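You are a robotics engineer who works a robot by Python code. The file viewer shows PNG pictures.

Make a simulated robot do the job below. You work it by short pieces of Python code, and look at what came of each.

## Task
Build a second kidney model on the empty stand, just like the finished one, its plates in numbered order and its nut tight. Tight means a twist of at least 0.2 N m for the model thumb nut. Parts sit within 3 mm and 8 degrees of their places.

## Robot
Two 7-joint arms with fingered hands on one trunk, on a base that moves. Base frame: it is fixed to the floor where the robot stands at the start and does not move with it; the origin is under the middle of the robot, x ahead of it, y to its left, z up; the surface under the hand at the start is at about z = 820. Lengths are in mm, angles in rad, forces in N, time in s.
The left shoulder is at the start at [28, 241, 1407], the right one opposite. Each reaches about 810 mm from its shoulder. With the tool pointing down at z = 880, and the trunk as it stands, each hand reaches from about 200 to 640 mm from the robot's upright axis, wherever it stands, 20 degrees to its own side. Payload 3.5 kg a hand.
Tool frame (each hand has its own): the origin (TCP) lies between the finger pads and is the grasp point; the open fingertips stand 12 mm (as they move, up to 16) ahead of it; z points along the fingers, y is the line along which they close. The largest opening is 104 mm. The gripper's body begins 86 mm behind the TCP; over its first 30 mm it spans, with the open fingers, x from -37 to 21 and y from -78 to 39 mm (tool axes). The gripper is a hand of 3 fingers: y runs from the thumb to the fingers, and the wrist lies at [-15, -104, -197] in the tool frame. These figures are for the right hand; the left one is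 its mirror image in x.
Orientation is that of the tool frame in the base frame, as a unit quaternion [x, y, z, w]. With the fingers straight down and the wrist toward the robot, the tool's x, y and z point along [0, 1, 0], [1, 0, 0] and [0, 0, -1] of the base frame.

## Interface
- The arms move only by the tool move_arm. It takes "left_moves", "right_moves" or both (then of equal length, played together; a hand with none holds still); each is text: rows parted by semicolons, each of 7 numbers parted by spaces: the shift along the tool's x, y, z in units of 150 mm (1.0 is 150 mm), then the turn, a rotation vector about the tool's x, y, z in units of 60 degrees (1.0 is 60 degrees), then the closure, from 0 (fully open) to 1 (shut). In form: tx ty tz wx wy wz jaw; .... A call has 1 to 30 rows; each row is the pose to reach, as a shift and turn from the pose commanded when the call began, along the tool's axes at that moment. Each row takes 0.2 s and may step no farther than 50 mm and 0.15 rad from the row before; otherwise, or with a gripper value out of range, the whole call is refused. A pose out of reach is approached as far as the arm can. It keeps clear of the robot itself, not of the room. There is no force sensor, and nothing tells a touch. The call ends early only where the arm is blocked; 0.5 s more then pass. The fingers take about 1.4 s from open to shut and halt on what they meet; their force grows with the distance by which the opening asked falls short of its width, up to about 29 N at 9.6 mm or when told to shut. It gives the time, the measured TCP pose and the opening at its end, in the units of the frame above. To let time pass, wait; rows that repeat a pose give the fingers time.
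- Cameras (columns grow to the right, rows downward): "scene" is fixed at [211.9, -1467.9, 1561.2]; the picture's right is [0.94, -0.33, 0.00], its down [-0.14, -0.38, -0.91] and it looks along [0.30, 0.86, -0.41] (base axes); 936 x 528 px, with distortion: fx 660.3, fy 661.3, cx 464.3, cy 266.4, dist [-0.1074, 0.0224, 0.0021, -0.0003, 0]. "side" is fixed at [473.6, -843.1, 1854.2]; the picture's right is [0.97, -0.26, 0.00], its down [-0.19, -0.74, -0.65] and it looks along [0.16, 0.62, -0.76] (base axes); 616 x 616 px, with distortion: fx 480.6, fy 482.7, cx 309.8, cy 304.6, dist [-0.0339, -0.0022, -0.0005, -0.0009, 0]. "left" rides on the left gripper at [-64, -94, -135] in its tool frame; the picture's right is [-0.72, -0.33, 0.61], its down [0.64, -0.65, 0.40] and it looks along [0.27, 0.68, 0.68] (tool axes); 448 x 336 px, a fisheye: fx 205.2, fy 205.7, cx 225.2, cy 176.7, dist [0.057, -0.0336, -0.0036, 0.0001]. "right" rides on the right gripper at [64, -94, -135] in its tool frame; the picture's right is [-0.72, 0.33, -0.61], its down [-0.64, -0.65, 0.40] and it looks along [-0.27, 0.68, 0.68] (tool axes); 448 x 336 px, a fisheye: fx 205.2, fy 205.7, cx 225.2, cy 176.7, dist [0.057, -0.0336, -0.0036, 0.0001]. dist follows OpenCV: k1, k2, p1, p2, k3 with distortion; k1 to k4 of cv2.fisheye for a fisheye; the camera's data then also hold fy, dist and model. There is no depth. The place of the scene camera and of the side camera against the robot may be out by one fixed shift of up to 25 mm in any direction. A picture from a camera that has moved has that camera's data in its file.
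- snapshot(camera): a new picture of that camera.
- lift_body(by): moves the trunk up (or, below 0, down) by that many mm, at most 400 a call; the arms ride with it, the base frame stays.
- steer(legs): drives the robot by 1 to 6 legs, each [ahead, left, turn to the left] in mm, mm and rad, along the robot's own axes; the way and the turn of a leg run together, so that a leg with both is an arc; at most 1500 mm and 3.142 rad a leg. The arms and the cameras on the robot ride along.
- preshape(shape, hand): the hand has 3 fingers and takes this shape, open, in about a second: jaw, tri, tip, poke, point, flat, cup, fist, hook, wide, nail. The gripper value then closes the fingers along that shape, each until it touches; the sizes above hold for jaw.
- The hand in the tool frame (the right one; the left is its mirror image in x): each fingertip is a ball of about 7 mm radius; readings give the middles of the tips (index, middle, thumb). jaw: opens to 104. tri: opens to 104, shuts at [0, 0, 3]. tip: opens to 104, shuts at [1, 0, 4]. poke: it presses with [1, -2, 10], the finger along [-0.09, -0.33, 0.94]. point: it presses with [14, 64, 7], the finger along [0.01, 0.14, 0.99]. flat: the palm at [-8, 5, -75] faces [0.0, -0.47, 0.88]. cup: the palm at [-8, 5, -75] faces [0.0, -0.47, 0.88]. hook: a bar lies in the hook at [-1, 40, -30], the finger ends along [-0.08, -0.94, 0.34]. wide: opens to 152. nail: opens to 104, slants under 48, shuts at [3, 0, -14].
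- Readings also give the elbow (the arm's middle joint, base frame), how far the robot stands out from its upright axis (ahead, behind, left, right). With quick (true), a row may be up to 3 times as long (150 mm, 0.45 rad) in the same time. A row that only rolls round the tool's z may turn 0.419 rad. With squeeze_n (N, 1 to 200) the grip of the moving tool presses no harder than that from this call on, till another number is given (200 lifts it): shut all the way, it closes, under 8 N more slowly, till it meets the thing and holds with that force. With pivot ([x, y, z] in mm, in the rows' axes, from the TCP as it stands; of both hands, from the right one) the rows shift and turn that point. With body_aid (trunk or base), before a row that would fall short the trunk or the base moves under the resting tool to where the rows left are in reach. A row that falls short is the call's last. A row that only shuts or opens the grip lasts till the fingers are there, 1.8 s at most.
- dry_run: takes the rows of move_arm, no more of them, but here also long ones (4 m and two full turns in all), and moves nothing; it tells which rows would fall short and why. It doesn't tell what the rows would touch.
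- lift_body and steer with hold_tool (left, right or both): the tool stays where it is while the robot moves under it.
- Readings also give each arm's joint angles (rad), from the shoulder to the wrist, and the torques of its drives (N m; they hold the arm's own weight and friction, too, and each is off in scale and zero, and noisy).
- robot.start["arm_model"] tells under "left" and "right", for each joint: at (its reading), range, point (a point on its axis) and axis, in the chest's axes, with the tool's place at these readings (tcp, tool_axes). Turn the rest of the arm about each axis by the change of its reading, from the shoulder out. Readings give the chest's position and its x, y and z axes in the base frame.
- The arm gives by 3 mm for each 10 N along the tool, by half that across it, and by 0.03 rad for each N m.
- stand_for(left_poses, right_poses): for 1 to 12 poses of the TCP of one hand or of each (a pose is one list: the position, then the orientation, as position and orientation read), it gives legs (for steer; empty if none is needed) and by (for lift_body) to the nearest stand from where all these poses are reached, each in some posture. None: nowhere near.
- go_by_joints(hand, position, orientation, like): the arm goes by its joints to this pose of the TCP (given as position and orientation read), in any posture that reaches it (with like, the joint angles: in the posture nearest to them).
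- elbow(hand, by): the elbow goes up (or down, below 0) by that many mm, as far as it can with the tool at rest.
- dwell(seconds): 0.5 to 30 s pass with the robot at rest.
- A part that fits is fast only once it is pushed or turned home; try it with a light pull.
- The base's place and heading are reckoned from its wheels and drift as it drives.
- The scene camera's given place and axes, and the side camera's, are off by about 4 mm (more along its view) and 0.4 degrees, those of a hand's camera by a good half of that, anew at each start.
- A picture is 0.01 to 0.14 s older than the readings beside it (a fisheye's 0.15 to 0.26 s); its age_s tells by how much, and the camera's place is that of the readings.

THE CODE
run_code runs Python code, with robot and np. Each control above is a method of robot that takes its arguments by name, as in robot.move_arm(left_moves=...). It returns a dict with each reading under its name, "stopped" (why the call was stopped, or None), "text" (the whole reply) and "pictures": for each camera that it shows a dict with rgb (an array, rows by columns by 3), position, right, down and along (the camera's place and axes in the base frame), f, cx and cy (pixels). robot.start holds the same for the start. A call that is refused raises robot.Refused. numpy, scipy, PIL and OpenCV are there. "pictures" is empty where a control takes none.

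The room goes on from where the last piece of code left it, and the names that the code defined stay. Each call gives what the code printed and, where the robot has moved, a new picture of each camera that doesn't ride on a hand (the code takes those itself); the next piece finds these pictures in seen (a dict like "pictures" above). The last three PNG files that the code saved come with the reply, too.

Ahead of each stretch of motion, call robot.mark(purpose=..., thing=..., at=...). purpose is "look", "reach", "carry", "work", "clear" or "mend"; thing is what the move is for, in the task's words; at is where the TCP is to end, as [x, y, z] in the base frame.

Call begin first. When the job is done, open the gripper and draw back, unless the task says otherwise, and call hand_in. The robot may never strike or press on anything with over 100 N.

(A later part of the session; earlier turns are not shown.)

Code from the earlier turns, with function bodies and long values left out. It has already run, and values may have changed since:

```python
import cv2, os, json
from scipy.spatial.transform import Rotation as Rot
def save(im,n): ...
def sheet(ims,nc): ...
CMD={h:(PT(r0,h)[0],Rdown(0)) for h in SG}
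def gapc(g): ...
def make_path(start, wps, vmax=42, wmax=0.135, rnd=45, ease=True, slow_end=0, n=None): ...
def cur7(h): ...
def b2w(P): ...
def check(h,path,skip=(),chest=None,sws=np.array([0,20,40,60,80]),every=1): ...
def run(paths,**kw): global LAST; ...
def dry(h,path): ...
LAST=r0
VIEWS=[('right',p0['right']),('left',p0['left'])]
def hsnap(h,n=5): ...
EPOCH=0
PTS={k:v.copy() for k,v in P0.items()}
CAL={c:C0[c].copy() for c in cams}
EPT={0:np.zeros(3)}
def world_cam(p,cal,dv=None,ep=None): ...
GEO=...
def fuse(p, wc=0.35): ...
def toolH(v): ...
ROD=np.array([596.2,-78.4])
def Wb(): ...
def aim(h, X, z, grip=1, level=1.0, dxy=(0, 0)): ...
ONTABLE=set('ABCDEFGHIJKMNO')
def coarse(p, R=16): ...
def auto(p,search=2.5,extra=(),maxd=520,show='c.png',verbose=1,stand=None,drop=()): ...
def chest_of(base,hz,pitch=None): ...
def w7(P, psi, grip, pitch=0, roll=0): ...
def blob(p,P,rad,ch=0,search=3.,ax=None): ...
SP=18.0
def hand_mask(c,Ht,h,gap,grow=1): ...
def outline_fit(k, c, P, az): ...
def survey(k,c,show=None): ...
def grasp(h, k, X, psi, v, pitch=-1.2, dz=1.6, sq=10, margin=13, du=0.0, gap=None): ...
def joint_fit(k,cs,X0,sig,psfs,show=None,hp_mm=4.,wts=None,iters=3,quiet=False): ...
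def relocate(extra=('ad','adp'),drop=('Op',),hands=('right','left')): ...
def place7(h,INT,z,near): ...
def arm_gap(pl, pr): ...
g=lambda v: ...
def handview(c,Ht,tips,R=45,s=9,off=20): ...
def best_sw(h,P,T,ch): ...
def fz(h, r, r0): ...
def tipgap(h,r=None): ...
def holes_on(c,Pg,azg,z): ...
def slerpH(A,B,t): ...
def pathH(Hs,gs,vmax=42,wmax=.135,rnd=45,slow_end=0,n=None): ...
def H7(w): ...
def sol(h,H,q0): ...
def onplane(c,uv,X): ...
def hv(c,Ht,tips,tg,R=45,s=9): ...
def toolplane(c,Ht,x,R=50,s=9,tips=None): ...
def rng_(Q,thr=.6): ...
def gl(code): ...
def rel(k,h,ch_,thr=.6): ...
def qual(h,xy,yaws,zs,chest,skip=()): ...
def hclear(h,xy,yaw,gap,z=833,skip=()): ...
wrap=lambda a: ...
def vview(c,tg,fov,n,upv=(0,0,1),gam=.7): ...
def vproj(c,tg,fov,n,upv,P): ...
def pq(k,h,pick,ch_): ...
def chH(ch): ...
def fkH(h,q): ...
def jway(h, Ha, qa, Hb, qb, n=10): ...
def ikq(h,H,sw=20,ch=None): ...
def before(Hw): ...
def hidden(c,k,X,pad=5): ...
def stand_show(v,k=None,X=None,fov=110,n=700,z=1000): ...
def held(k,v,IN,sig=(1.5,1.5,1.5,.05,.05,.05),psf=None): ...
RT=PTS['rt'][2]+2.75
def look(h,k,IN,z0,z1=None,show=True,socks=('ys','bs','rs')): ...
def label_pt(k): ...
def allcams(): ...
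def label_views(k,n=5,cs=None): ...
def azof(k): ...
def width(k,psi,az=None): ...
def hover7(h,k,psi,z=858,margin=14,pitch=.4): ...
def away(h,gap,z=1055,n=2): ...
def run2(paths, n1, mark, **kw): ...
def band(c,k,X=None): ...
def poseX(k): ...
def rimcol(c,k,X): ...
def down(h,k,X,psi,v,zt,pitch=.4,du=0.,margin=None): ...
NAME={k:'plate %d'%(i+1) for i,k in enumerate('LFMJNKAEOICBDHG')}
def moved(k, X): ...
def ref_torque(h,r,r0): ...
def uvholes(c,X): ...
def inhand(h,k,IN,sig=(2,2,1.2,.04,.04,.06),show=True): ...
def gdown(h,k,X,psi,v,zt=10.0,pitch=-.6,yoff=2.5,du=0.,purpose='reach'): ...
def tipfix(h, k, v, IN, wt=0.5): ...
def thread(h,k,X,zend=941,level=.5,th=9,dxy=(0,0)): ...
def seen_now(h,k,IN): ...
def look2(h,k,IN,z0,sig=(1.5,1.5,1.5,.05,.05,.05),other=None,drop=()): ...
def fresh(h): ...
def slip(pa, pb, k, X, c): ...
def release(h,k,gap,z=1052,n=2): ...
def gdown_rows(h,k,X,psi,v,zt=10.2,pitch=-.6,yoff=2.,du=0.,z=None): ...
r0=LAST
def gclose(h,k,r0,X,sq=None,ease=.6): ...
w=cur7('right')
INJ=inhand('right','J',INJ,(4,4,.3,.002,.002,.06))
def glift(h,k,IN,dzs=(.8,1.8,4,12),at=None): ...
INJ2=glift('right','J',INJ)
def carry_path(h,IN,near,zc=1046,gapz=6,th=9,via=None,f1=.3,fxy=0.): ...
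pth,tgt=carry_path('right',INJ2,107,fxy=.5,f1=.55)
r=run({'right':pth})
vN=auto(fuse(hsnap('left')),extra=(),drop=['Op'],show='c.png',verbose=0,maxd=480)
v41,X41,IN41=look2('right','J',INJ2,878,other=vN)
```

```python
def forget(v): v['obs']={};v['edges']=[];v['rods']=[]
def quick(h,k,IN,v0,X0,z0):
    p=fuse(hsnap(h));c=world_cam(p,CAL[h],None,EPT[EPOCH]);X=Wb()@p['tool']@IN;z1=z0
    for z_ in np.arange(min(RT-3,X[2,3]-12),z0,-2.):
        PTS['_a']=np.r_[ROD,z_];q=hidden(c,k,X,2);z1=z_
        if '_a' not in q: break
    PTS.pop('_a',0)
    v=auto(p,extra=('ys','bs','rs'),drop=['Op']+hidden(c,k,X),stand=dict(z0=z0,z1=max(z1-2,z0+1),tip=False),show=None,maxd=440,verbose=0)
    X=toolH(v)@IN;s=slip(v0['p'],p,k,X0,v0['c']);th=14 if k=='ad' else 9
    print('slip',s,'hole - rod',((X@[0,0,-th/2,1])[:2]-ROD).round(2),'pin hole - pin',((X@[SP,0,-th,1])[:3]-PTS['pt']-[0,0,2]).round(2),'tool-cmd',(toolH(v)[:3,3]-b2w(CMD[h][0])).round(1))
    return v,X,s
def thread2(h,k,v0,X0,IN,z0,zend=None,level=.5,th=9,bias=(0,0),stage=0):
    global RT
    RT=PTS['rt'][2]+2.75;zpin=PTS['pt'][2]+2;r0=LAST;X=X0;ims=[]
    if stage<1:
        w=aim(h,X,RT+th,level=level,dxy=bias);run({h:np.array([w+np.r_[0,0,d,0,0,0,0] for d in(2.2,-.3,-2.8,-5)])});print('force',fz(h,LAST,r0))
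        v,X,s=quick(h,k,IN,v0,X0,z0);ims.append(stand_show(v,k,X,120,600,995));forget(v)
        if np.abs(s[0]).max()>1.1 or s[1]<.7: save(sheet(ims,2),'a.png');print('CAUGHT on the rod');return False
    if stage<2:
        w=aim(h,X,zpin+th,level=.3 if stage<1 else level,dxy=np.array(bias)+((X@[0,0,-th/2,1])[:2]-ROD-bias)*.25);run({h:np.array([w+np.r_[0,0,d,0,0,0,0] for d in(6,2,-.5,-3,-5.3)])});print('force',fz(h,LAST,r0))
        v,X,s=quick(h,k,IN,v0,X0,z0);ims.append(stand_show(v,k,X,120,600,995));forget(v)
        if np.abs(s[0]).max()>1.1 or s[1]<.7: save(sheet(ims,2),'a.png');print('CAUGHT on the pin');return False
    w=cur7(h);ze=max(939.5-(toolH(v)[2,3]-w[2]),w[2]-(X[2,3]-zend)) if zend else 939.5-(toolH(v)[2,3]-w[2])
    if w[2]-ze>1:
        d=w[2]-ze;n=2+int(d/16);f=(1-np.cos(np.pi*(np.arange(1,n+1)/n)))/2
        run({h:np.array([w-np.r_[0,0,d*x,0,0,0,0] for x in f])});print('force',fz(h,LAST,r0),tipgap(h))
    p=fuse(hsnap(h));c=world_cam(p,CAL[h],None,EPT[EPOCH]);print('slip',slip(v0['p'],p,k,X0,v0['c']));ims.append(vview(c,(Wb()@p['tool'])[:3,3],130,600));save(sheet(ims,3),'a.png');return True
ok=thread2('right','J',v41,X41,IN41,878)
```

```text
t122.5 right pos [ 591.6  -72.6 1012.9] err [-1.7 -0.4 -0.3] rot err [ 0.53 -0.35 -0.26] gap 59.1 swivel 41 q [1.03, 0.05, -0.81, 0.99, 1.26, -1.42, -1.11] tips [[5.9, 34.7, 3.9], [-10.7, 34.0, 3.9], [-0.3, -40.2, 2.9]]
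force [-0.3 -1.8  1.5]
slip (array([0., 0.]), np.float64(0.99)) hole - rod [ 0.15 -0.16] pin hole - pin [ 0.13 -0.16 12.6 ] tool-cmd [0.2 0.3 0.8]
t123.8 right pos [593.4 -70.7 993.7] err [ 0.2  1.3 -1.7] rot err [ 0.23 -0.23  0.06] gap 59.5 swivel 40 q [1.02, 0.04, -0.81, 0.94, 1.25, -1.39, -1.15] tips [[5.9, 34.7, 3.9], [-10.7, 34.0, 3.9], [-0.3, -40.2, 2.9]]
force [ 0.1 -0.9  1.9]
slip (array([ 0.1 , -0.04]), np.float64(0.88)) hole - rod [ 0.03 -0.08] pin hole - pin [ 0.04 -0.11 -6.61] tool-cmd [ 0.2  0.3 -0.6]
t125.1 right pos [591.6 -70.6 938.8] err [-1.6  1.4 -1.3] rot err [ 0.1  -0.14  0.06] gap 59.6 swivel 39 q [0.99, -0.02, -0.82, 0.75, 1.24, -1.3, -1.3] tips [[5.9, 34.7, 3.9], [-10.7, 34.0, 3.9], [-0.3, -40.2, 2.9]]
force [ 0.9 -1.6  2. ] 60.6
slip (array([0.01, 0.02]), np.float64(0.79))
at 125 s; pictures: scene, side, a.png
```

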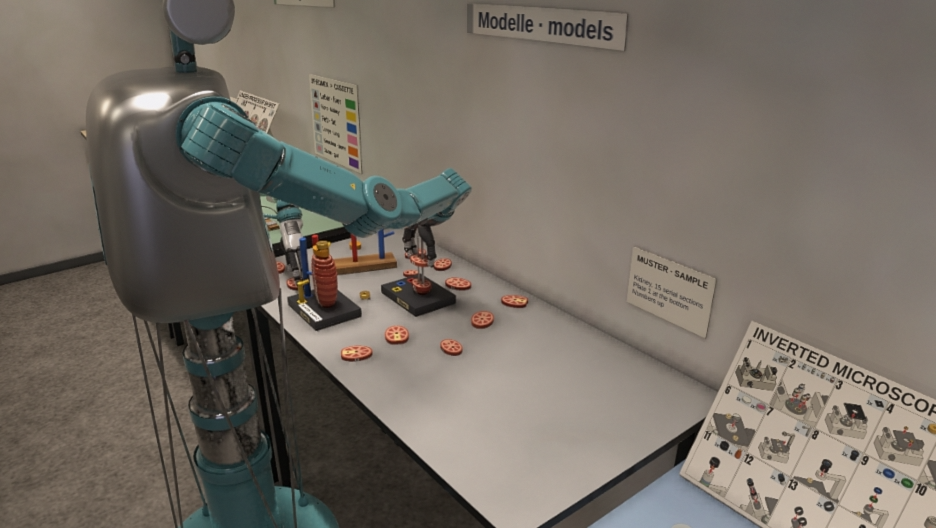

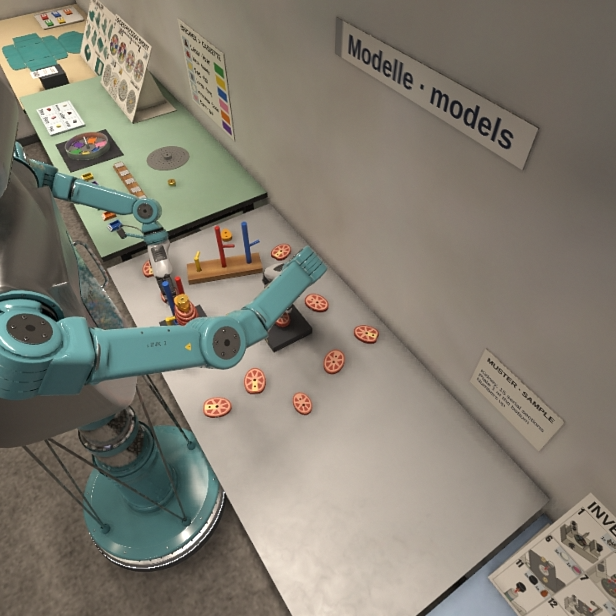

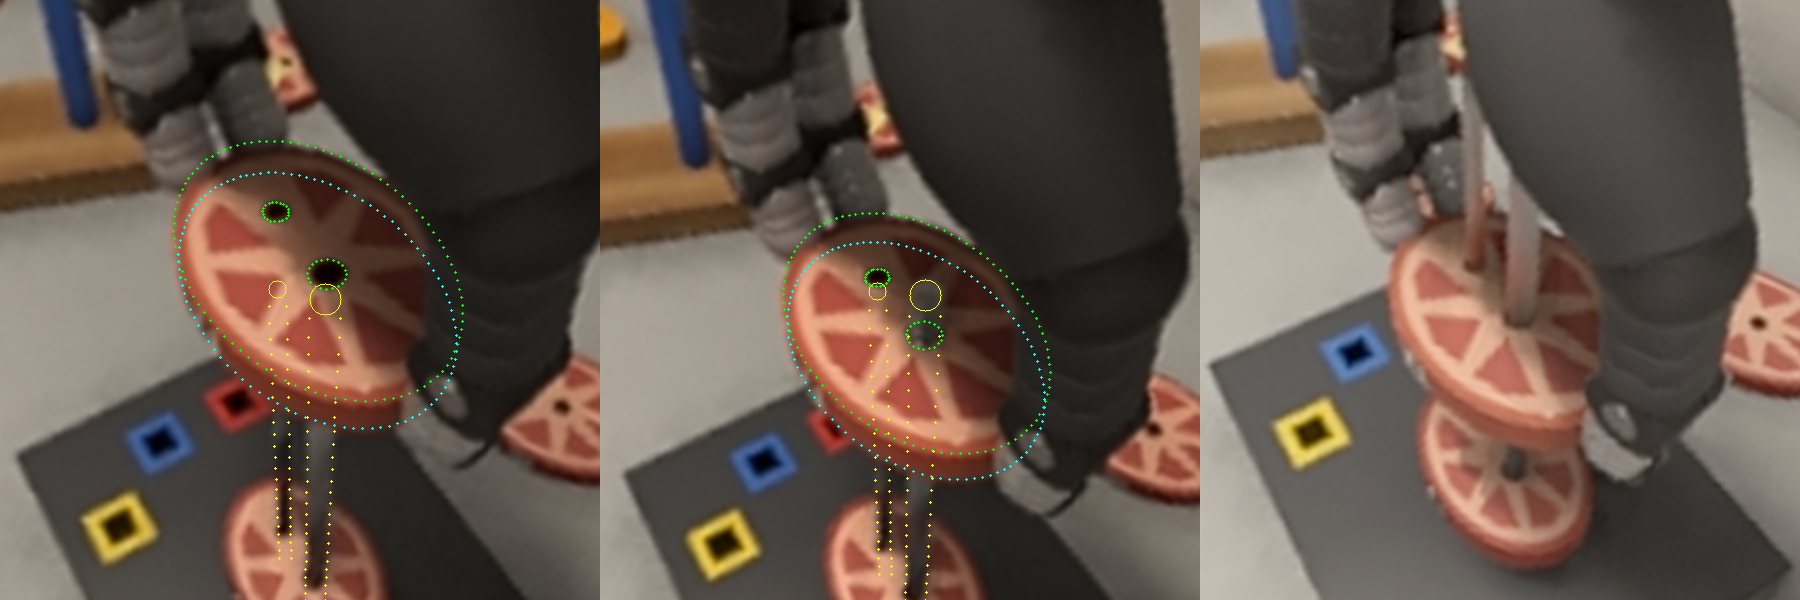

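```python
release('right','J',84)
pN=fuse(hsnap('left',9));forget(vN);vN=auto(pN,extra=(),drop=['Op'],show='c.png',verbose=1,maxd=480)
sh=[];XN=survey('N',vN['c'],sh)
sh.append(cv2.resize(pN['rgb'],(667,500))[:,83:583]);sh.append(vview(vN['c'],PTS['O'],100,500));save(sheet(sh,4),'a.png')
```

```text
t127.8 right pos [ 593.9  -72.  1052.3] err [0.7 0.  0.3] rot err [ 0.25 -0.34 -0.06] gap 85.9 swivel 40 q [1.08, 0.05, -0.77, 1.06, 1.25, -1.5, -1.03] tips [[5.9, 48.9, 3.7], [-11.1, 48.6, 4.0], [-1.0, -50.1, 2.5]]
ZT 829.54+-0.57 rms 0.53 rod [ 597.49  -79.21 1004.9 ] az 107.9 sp 18.05 stand z 844.36 cal {'l': [1.8, -2.0, 4.7], 'r': [0.3, -0.2, 0.7]}
46 left dv [-0.42  0.05 -0.25] [-0.01  0.02  0.02] n 2 0 0 rms 0.12 {}
epochs {2: ([0.9, -2.1], 0.07), 3: ([1.5, -1.6], -0.14)}
N spacing 18.17 az 100.1 [307.87 118.35 829.54] size [66.9 47.8  2.3  0. ] err 0.28 n 62
at 128 s; pictures: scene, side, c.png, a.png
```

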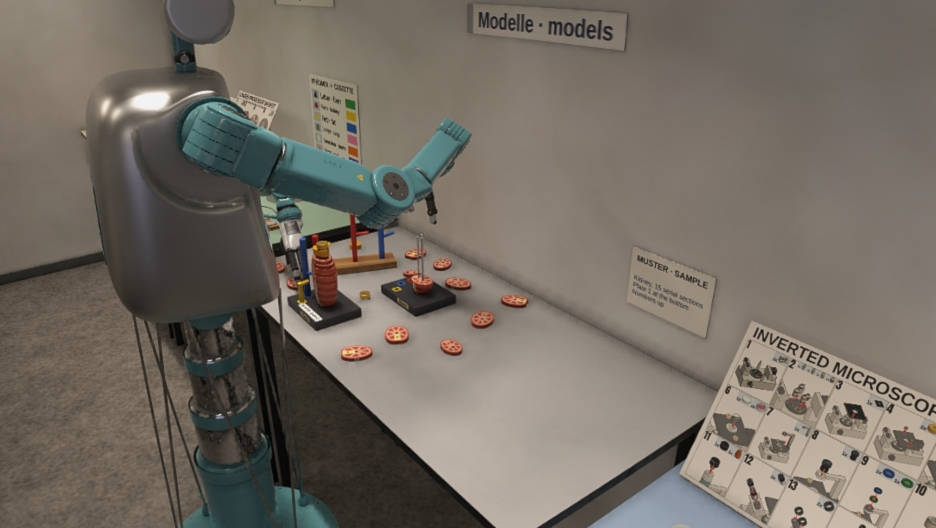

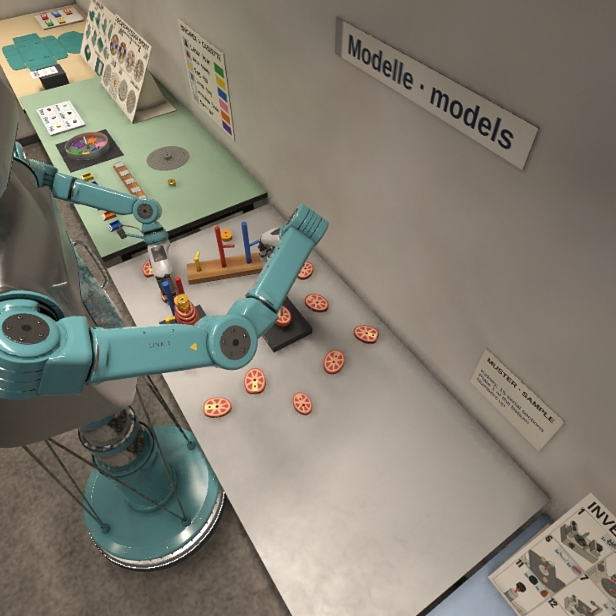

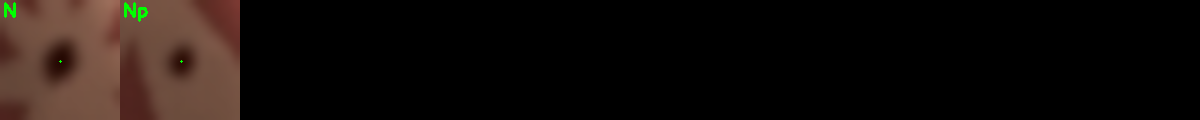

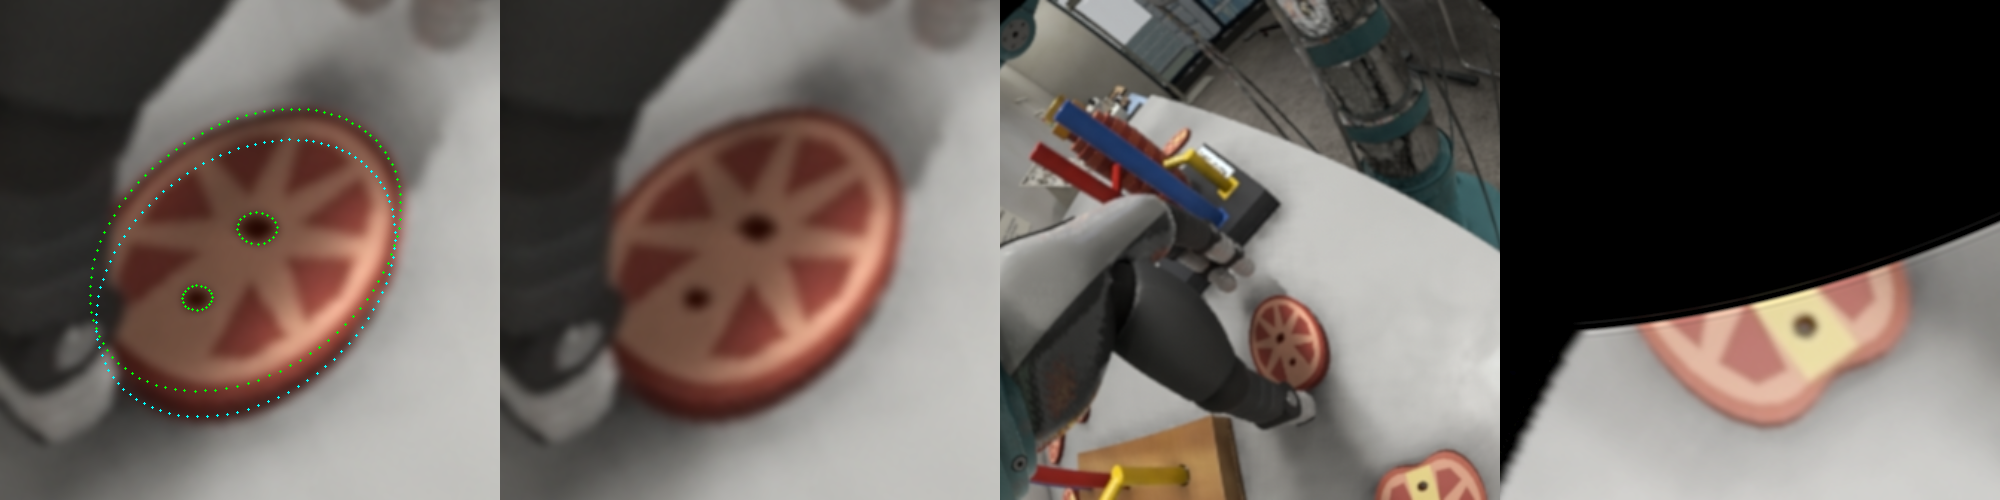

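```python
GEO['N']=(70,49,3.5,3.);sh=[];XN=survey('N',vN['c'],sh);save(sheet(sh,2),'a.png')
print(GEO['K'])
GEO['K']=(73.,50.8,2.6,5.)
hk=hover7('right','K',azof('K')+2,z=852,pitch=-.6);hk[6]=gapc(84)
a_=cur7('right');a_[:2]=a_[:2]*.6+hk[:2]*.4+[40,-20];a_[2]=1045;a_[3]=125
b_=hk.copy();b_[2]=930;b_[:2]+=[25,-5];b_[3]-=8
pr_=make_path(cur7('right'),[a_,b_,hk],rnd=60);check('right',pr_);dry('right',pr_)
```

```text
N spacing 18.17 az 100.1 [307.87 118.35 829.54] size [68.8 47.5  3.1  2.3] err 0.20 n 60
(np.float64(70.77598831392754), np.float64(50.759798938668254), np.float64(1.4916201554977766), np.float64(5.165082903896132))
0 [587, -86, 1051, 113] d523 hand 49 rod mar [0.16, 0.3, 0.47, 0.6, 0.65] arm [207, 215, 222, 230, 229] torso 176
1 [576, -113, 1049, 116] d509 hand 41 rod mar [0.07, 0.22, 0.41, 0.61, 0.74] arm [208, 223, 231, 240, 240] torso 187
2 [560, -148, 1044, 122] d491 hand 56 rod mar [-0.05, 0.12, 0.33, 0.55, 0.77] arm [211, 231, 243, 253, 257] torso 200
3 [538, -177, 1032, 129] d475 hand 87 rod mar [-0.16, 0.03, 0.26, 0.5, 0.73] arm [205, 215, 243, 259, 269] torso 209
4 [514, -200, 1014, 136] d461 hand 122 sample mar [-0.24, -0.04, 0.2, 0.45, 0.69] arm [188, 198, 227, 258, 267] torso 214
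5 [489, -219, 993, 143] d449 hand 111 sample mar [-0.3, -0.09, 0.15, 0.4, 0.66] arm [173, 183, 213, 255, 263] torso 216
6 [463, -238, 972, 150] d437 hand 109 sample mar [-0.35, -0.15, 0.1, 0.36, 0.62] arm [160, 170, 199, 246, 261] torso 215
7 [438, -257, 950, 157] d427 hand 117 sample mar [-0.39, -0.19, 0.06, 0.33, 0.59] arm [153, 161, 189, 234, 260] torso 207
8 [416, -270, 922, 164] d423 hand 129 sample mar [-0.39, -0.2, 0.04, 0.31, 0.58] arm [151, 157, 181, 222, 241] torso 195
9 [400, -274, 887, 168] d433 hand 116 sbase mar [-0.33, -0.16, 0.07, 0.33, 0.59] arm [153, 157, 175, 199, 210] torso 183
10 [392, -272, 863, 171] d443 hand 96 table mar [-0.26, -0.11, 0.11, 0.35, 0.61] arm [151, 156, 171, 179, 188] torso 176
11 [388, -271, 852, 172] d449 hand 85 table mar [-0.23, -0.09, 0.12, 0.36, 0.62] arm [149, 153, 162, 169, 179] torso 172
every row is in reach
right fingertips at the last pose, as now bent (base frame): [[339.0, -269.0, 846.0], [342.0, -252.0, 846.0], [438.0, -276.0, 846.0]]
at 128 s; pictures: scene, side, a.png
```

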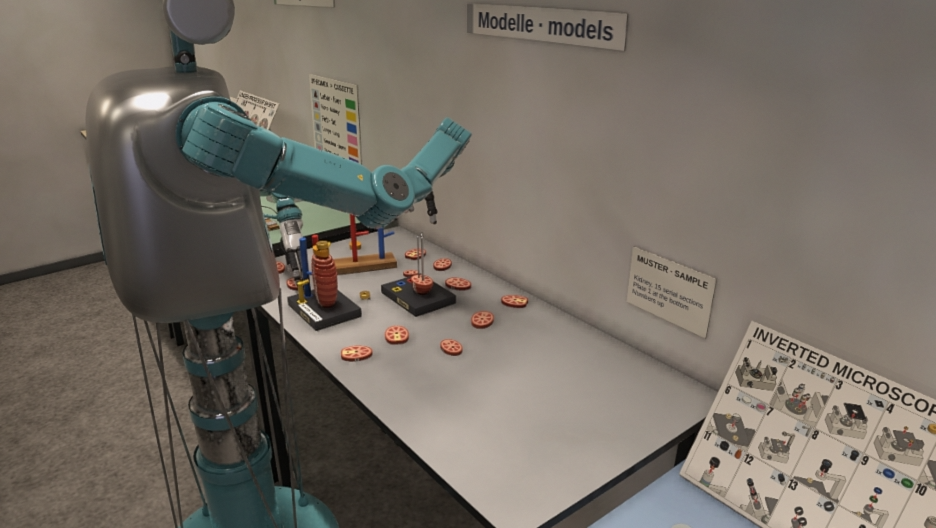

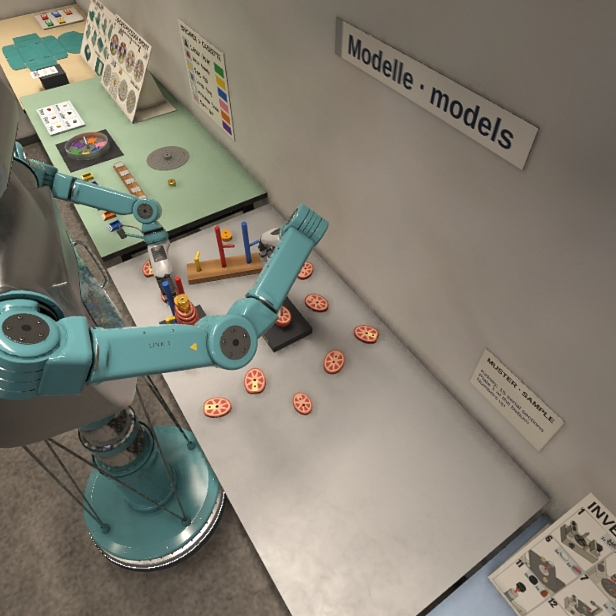

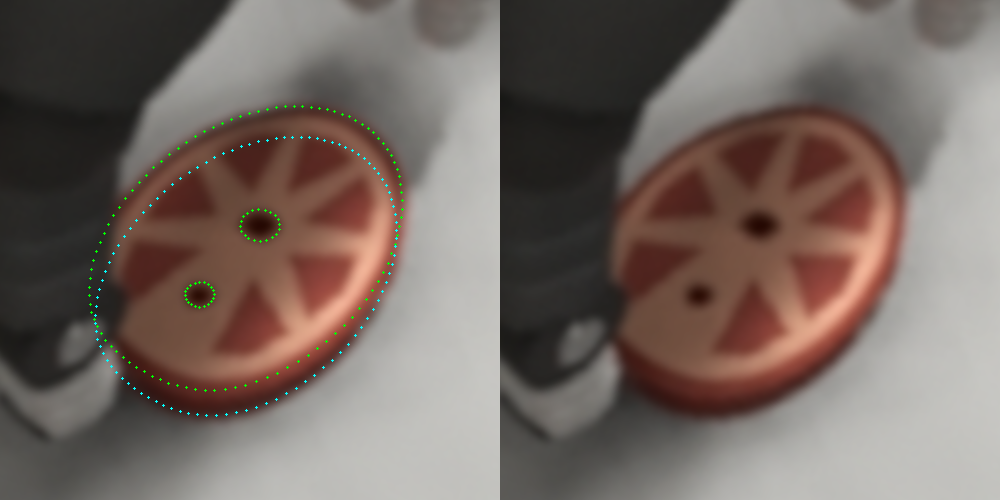

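```python
pl_=gdown_rows('left','N',XN,azof('N')-180,vN,zt=10.7);print(pl_[-1].round(1),cur7('left').round(1))
pl_=np.vstack([[cur7('left')]*(len(pr_)-len(pl_)),pl_])
robot.mark(purpose='reach',thing='plate 5',at=[float(x) for x in pl_[-1,:3]]);r0=LAST
r=run({'left':pl_,'right':pr_});f_=fz('left',r,r0);print(f_)
```

```text
[304.7 120.8 831.1 -81.8   0.   -0.6   0.2] [304.4 121.6 852.  -81.6   0.   -0.6   0.2]
t130.7 left pos [305.4 119.2 831.4] err [ 0.7 -1.6  0.3] rot err [-0.07 -0.31  0.18] gap 83.2 swivel 76 q [-0.02, 0.92, -0.53, 1.77, 1.46, -1.03, -1.43] tips [[-6.4, 47.0, 4.1], [11.0, 47.5, 4.0], [-0.1, -47.9, 3.2]]
t130.7 right pos [ 386.9 -271.4  848.6] err [-1.6 -0.1 -3.4] rot err [ 0.1  -0.28 -0.14] gap 85.9 swivel 58 q [0.59, 0.51, -1.1, 1.58, 1.33, -1.66, -1.91] tips [[5.9, 48.9, 3.7], [-11.1, 48.6, 4.0], [-1.0, -50.1, 2.5]]
[0.4 0.  1.2]
at 131 s; pictures: scene, side
```

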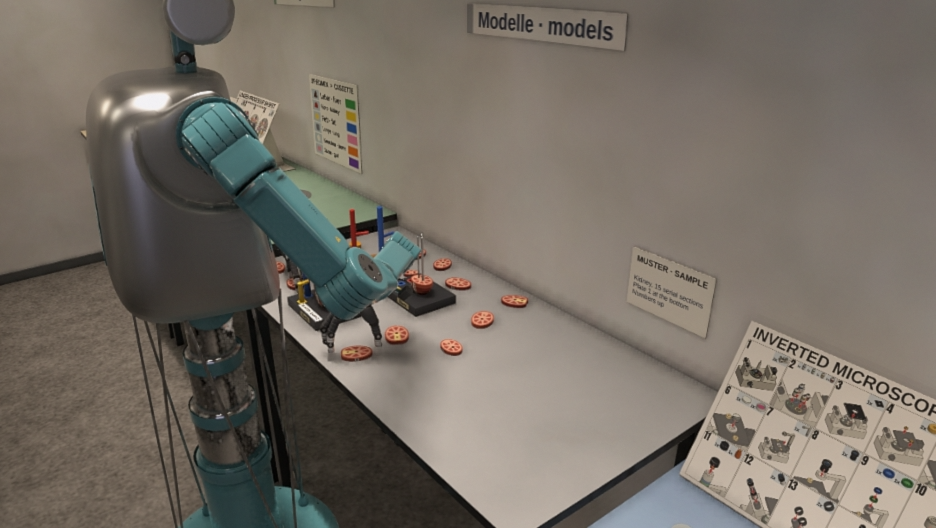

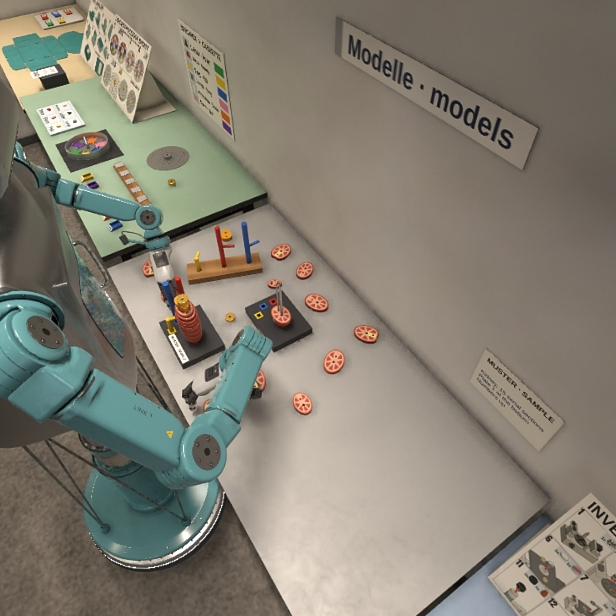

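```python
INN=gclose('left','N',r0,XN,8,ease=-.4)
```

```text
t131.8 left pos [305.6 121.1 831.7] err [0.9 0.3 1. ] rot err [ 0.39 -0.27  0.18] gap 68.5 swivel 76 q [-0.02, 0.93, -0.53, 1.78, 1.45, -1.03, -1.42] tips [[-6.6, 38.7, 3.8], [10.7, 39.6, 4.3], [0.2, -39.1, 4.0]]
force [-0.6  1.5  4.3] tip gap 64.2 fresh 64.1 length 66.45009330190335 width 47.51113039116562
shift [-2.56  0.54  0.45] +- [0.15 0.1  0.21] turn [ 0.   0.  -0.3] +- [0.   0.   0.12] rms [(1981, 0.27)]
in hand [0.87 2.89 1.98] yaw -178.2 tilt [0.  0.6] | tips from rim [6.0, 7.4, 6.8] above top [-1.4 -1.9 -2.5] holes px [[229.64, 218.77], [237.67, 235.77]]
at 132 s; pictures: scene, side, a.png
```

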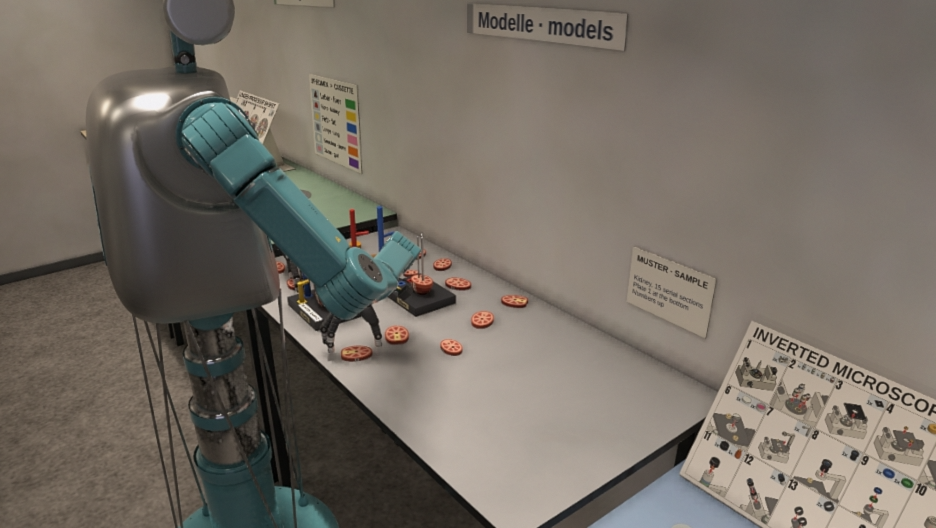

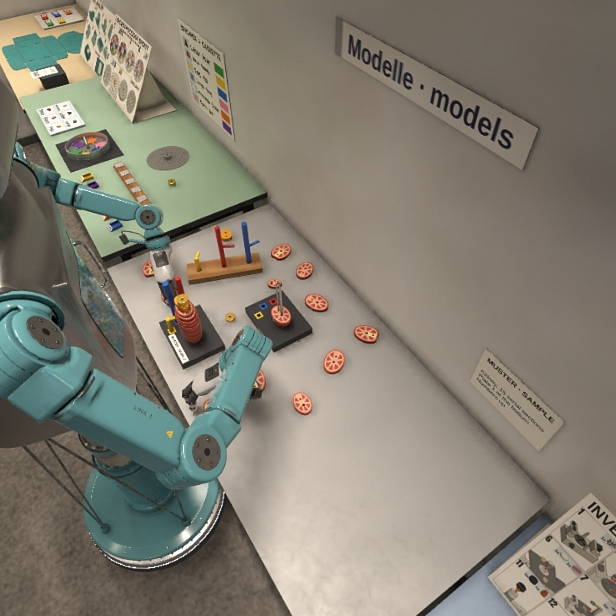

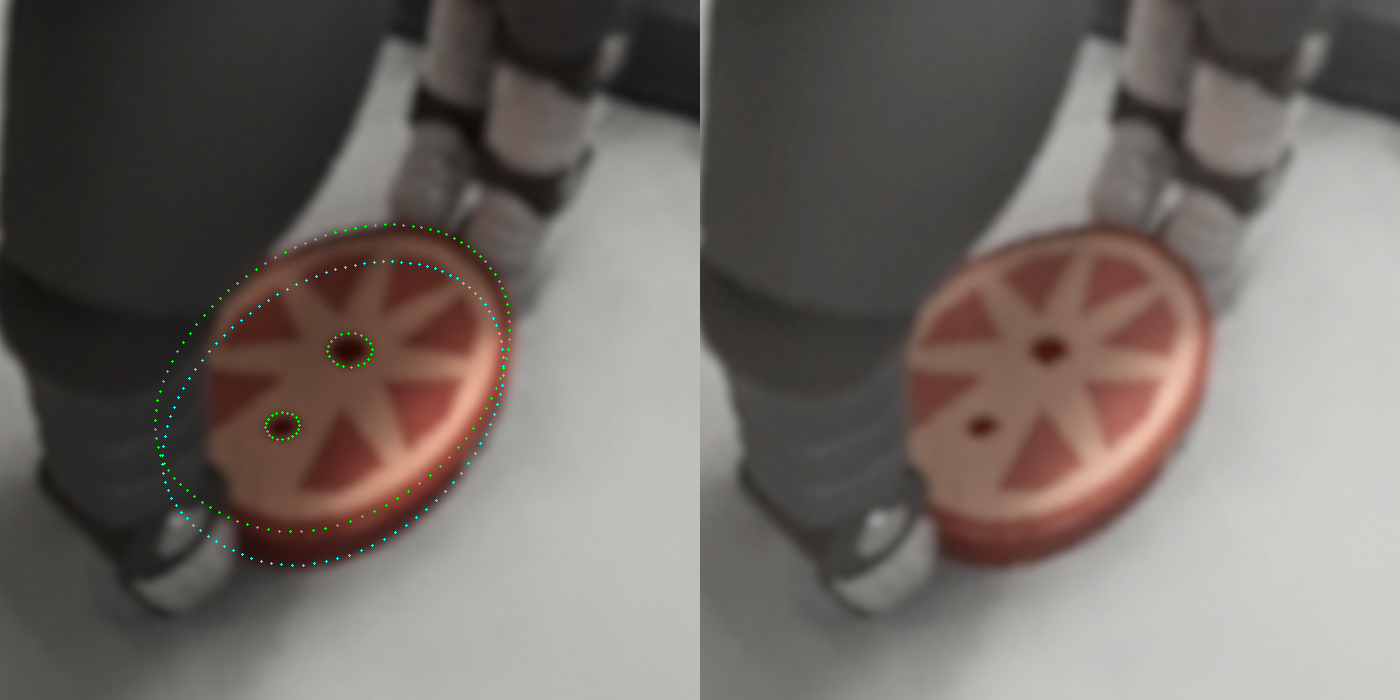

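```python
INN2=glift('left','N',INN,dzs=(.6,1.0,1.4,2.5,6,20,48,68,74))
pO=VIEWS[-1][1];cO=world_cam(pO,CAL['left'],None,EPT[EPOCH])
save(sheet([cv2.resize(pO['rgb'],(896,672))[:,112:784],vview(cO,PTS['O'],100,672)],2),'b.png')
```

```text
t133.9 left pos [304.9 118.8 906.4] err [ 0.2 -2.   1.7] rot err [ 0.05 -0.41  0.3 ] gap 60.6 swivel 80 q [-0.04, 1.08, -0.44, 2.01, 1.52, -1.06, -1.25] tips [[-6.1, 37.3, 4.0], [10.5, 36.9, 3.5], [0.0, -38.8, 2.9]]
tip gap 61.9
shift [1.33 0.69 2.02] +- [0.31 0.2  0.42] turn [ 3.14 -0.53  0.32] +- [0.3  0.28 0.16] rms [(1970, 0.32)]
in hand [ 0.14  1.6  -0.05] yaw -177.9 tilt [3.2 1. ] | tips from rim [5.5, 6.4, 5.1] above top [-3.7 -2.3 -3.7] holes px [[229.35, 218.85], [237.45, 236.0]]
at 134 s; pictures: scene, side, a.png, b.png
```

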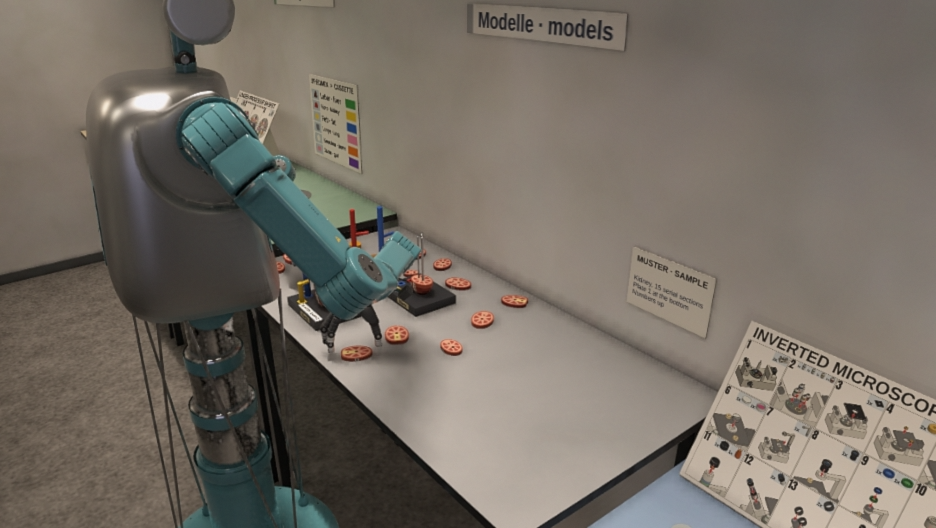

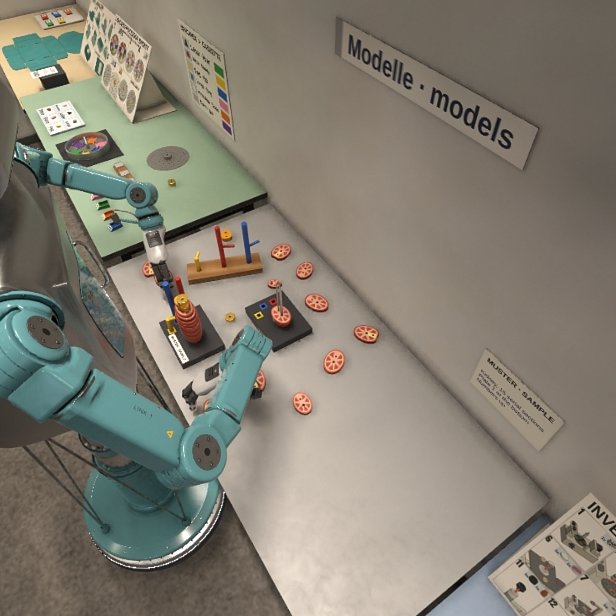

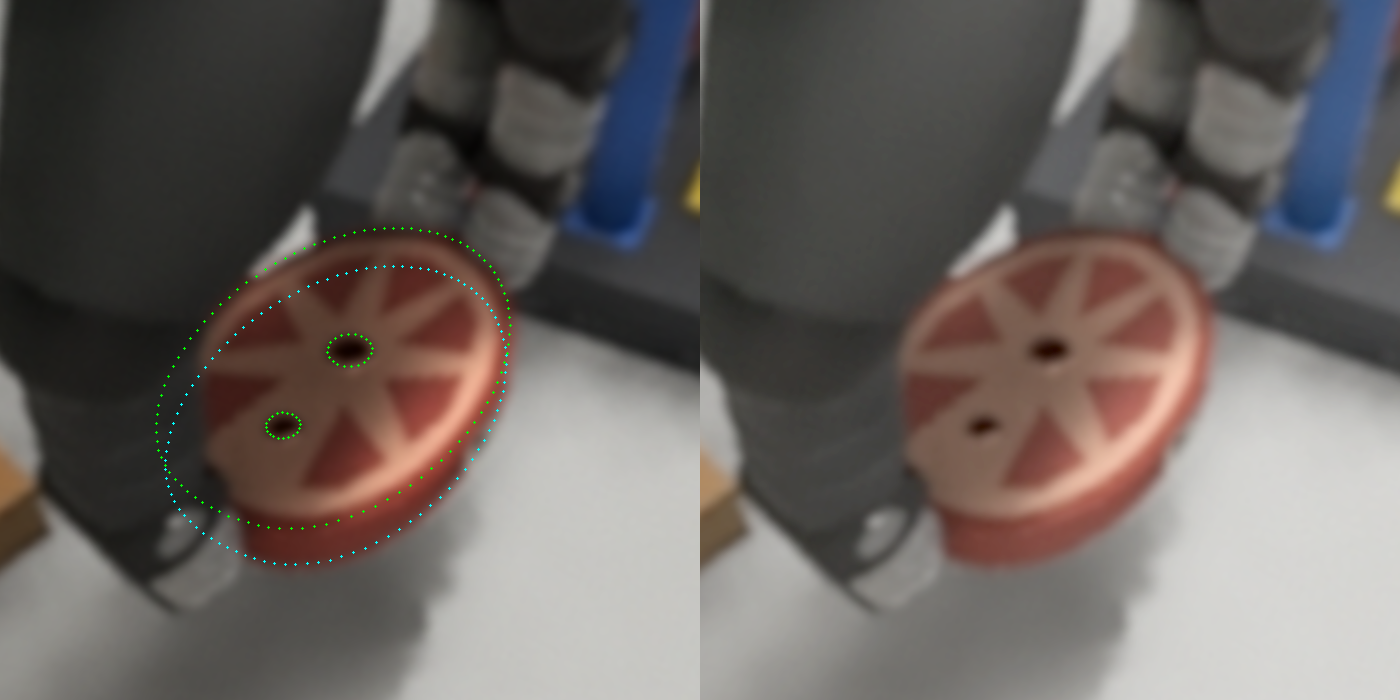

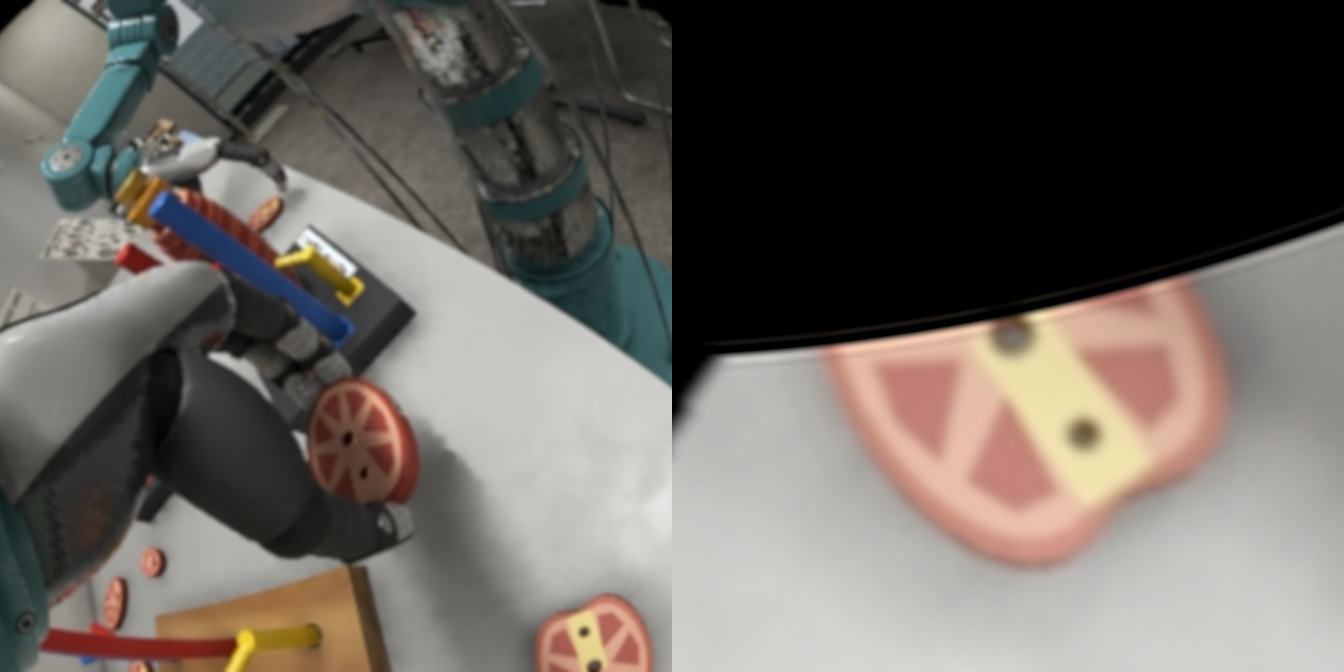

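```python
INN2b=INN2.copy();INN2b[:3,:3]=Rot.from_matrix([INN2[:3,:3],INN[:3,:3]]).mean([.6,.4]).as_matrix();INN2b[:3,3]=(INN2[:3,3]+INN[:3,3])/2
pth,tgt=carry_path('left',INN2b,-72,fxy=.12,f1=.3);check('left',pth,every=2);print(arm_gap(tgt,cur7('right')))
r=run({'left':pth});print(tipgap('left'))
pK=fuse(hsnap('right',9));vK=auto(pK,extra=(),drop=['Op'],show='c.png',verbose=0,maxd=480)
v42,X42,IN42=look2('left','N',INN2b,886,other=vK)
```

```text
0 [308, 118, 920, -82] d352 hand 42 sred mar [-0.18, 0.06, 0.33, 0.47, 0.47] arm [147, 155, 149, 184, 215] torso 198
2 [325, 107, 986, -80] d319 hand 47 sred mar [-0.3, -0.03, 0.27, 0.33, 0.33] arm [136, 145, 149, 200, 240] torso 190
4 [364, 81, 1043, -79] d311 hand 61 sred mar [-0.33, -0.04, 0.27, 0.3, 0.3] arm [112, 153, 163, 221, 253] torso 177
6 [429, 37, 1046, -78] d351 hand 74 sred mar [-0.19, 0.07, 0.36, 0.47, 0.47] arm [81, 148, 181, 211, 223] torso 176
8 [494, -7, 1046, -76] d402 hand 98 pin mar [-0.03, 0.19, 0.44, 0.7, 0.7] arm [58, 115, 177, 195, 211] torso 199
10 [560, -51, 1046, -75] d460 hand 37 rod mar [0.14, 0.32, 0.53, 0.77, 0.93] arm [59, 99, 156, 188, 215] torso 211
12 [595, -74, 1028, -74] d497 hand 10 rod mar [0.23, 0.42, 0.59, 0.71, 0.78] arm [70, 98, 142, 182, 208] torso 191
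13 [595, -74, 1024, -74] d498 hand 5 rod mar [0.23, 0.42, 0.59, 0.71, 0.77] arm [69, 97, 141, 180, 205] torso 190
112.23495497198678
t137.1 left pos [ 594.2  -74.5 1024.6] err [-0.8 -0.3  1.1] rot err [-0.07 -0.2  -0.2 ] gap 62.5 swivel 43 q [0.96, 0.21, -0.81, 1.29, 1.2, -1.34, -0.79] tips [[-6.1, 37.3, 4.0], [10.5, 36.9, 3.5], [-0.2, -39.5, 2.9]]
62.6
ZT 829.68+-0.57 rms 0.53 rod [ 597.31  -78.9  1004.88] az 107.9 sp 18.04 stand z 844.48 cal {'l': [1.8, -2.0, 4.7], 'r': [-0.1, -0.4, 0.7]}
48 left dv [ 0.13 -0.16  0.56] [-0.04  0.   -0.08] n 9 0 11 rms 0.32 {}
epochs {2: ([0.8, -1.7], 0.06), 3: ([1.6, -1.5], -0.13)}
shift [1.5  0.34 1.87] +- [0.35 0.23 0.47] turn [-1.58 -0.44 -0.54] +- [0.41 0.35 0.18] rms [(1716, 0.63)]
in hand [ 0.17  0.78 -0.94] tilt in hand [0.3 1.3] | hole - rod [-0.75  0.46] z top 1025.9 turn [ 0.78 -1.5  -0.73] tool-cmd [-0.24 -0.77  1.36]
mid hole - rod [-0.64  0.52] pin hole - pin [-0.29  0.61 25.96]
at 137 s; pictures: scene, side, c.png, b.png, a.png
```

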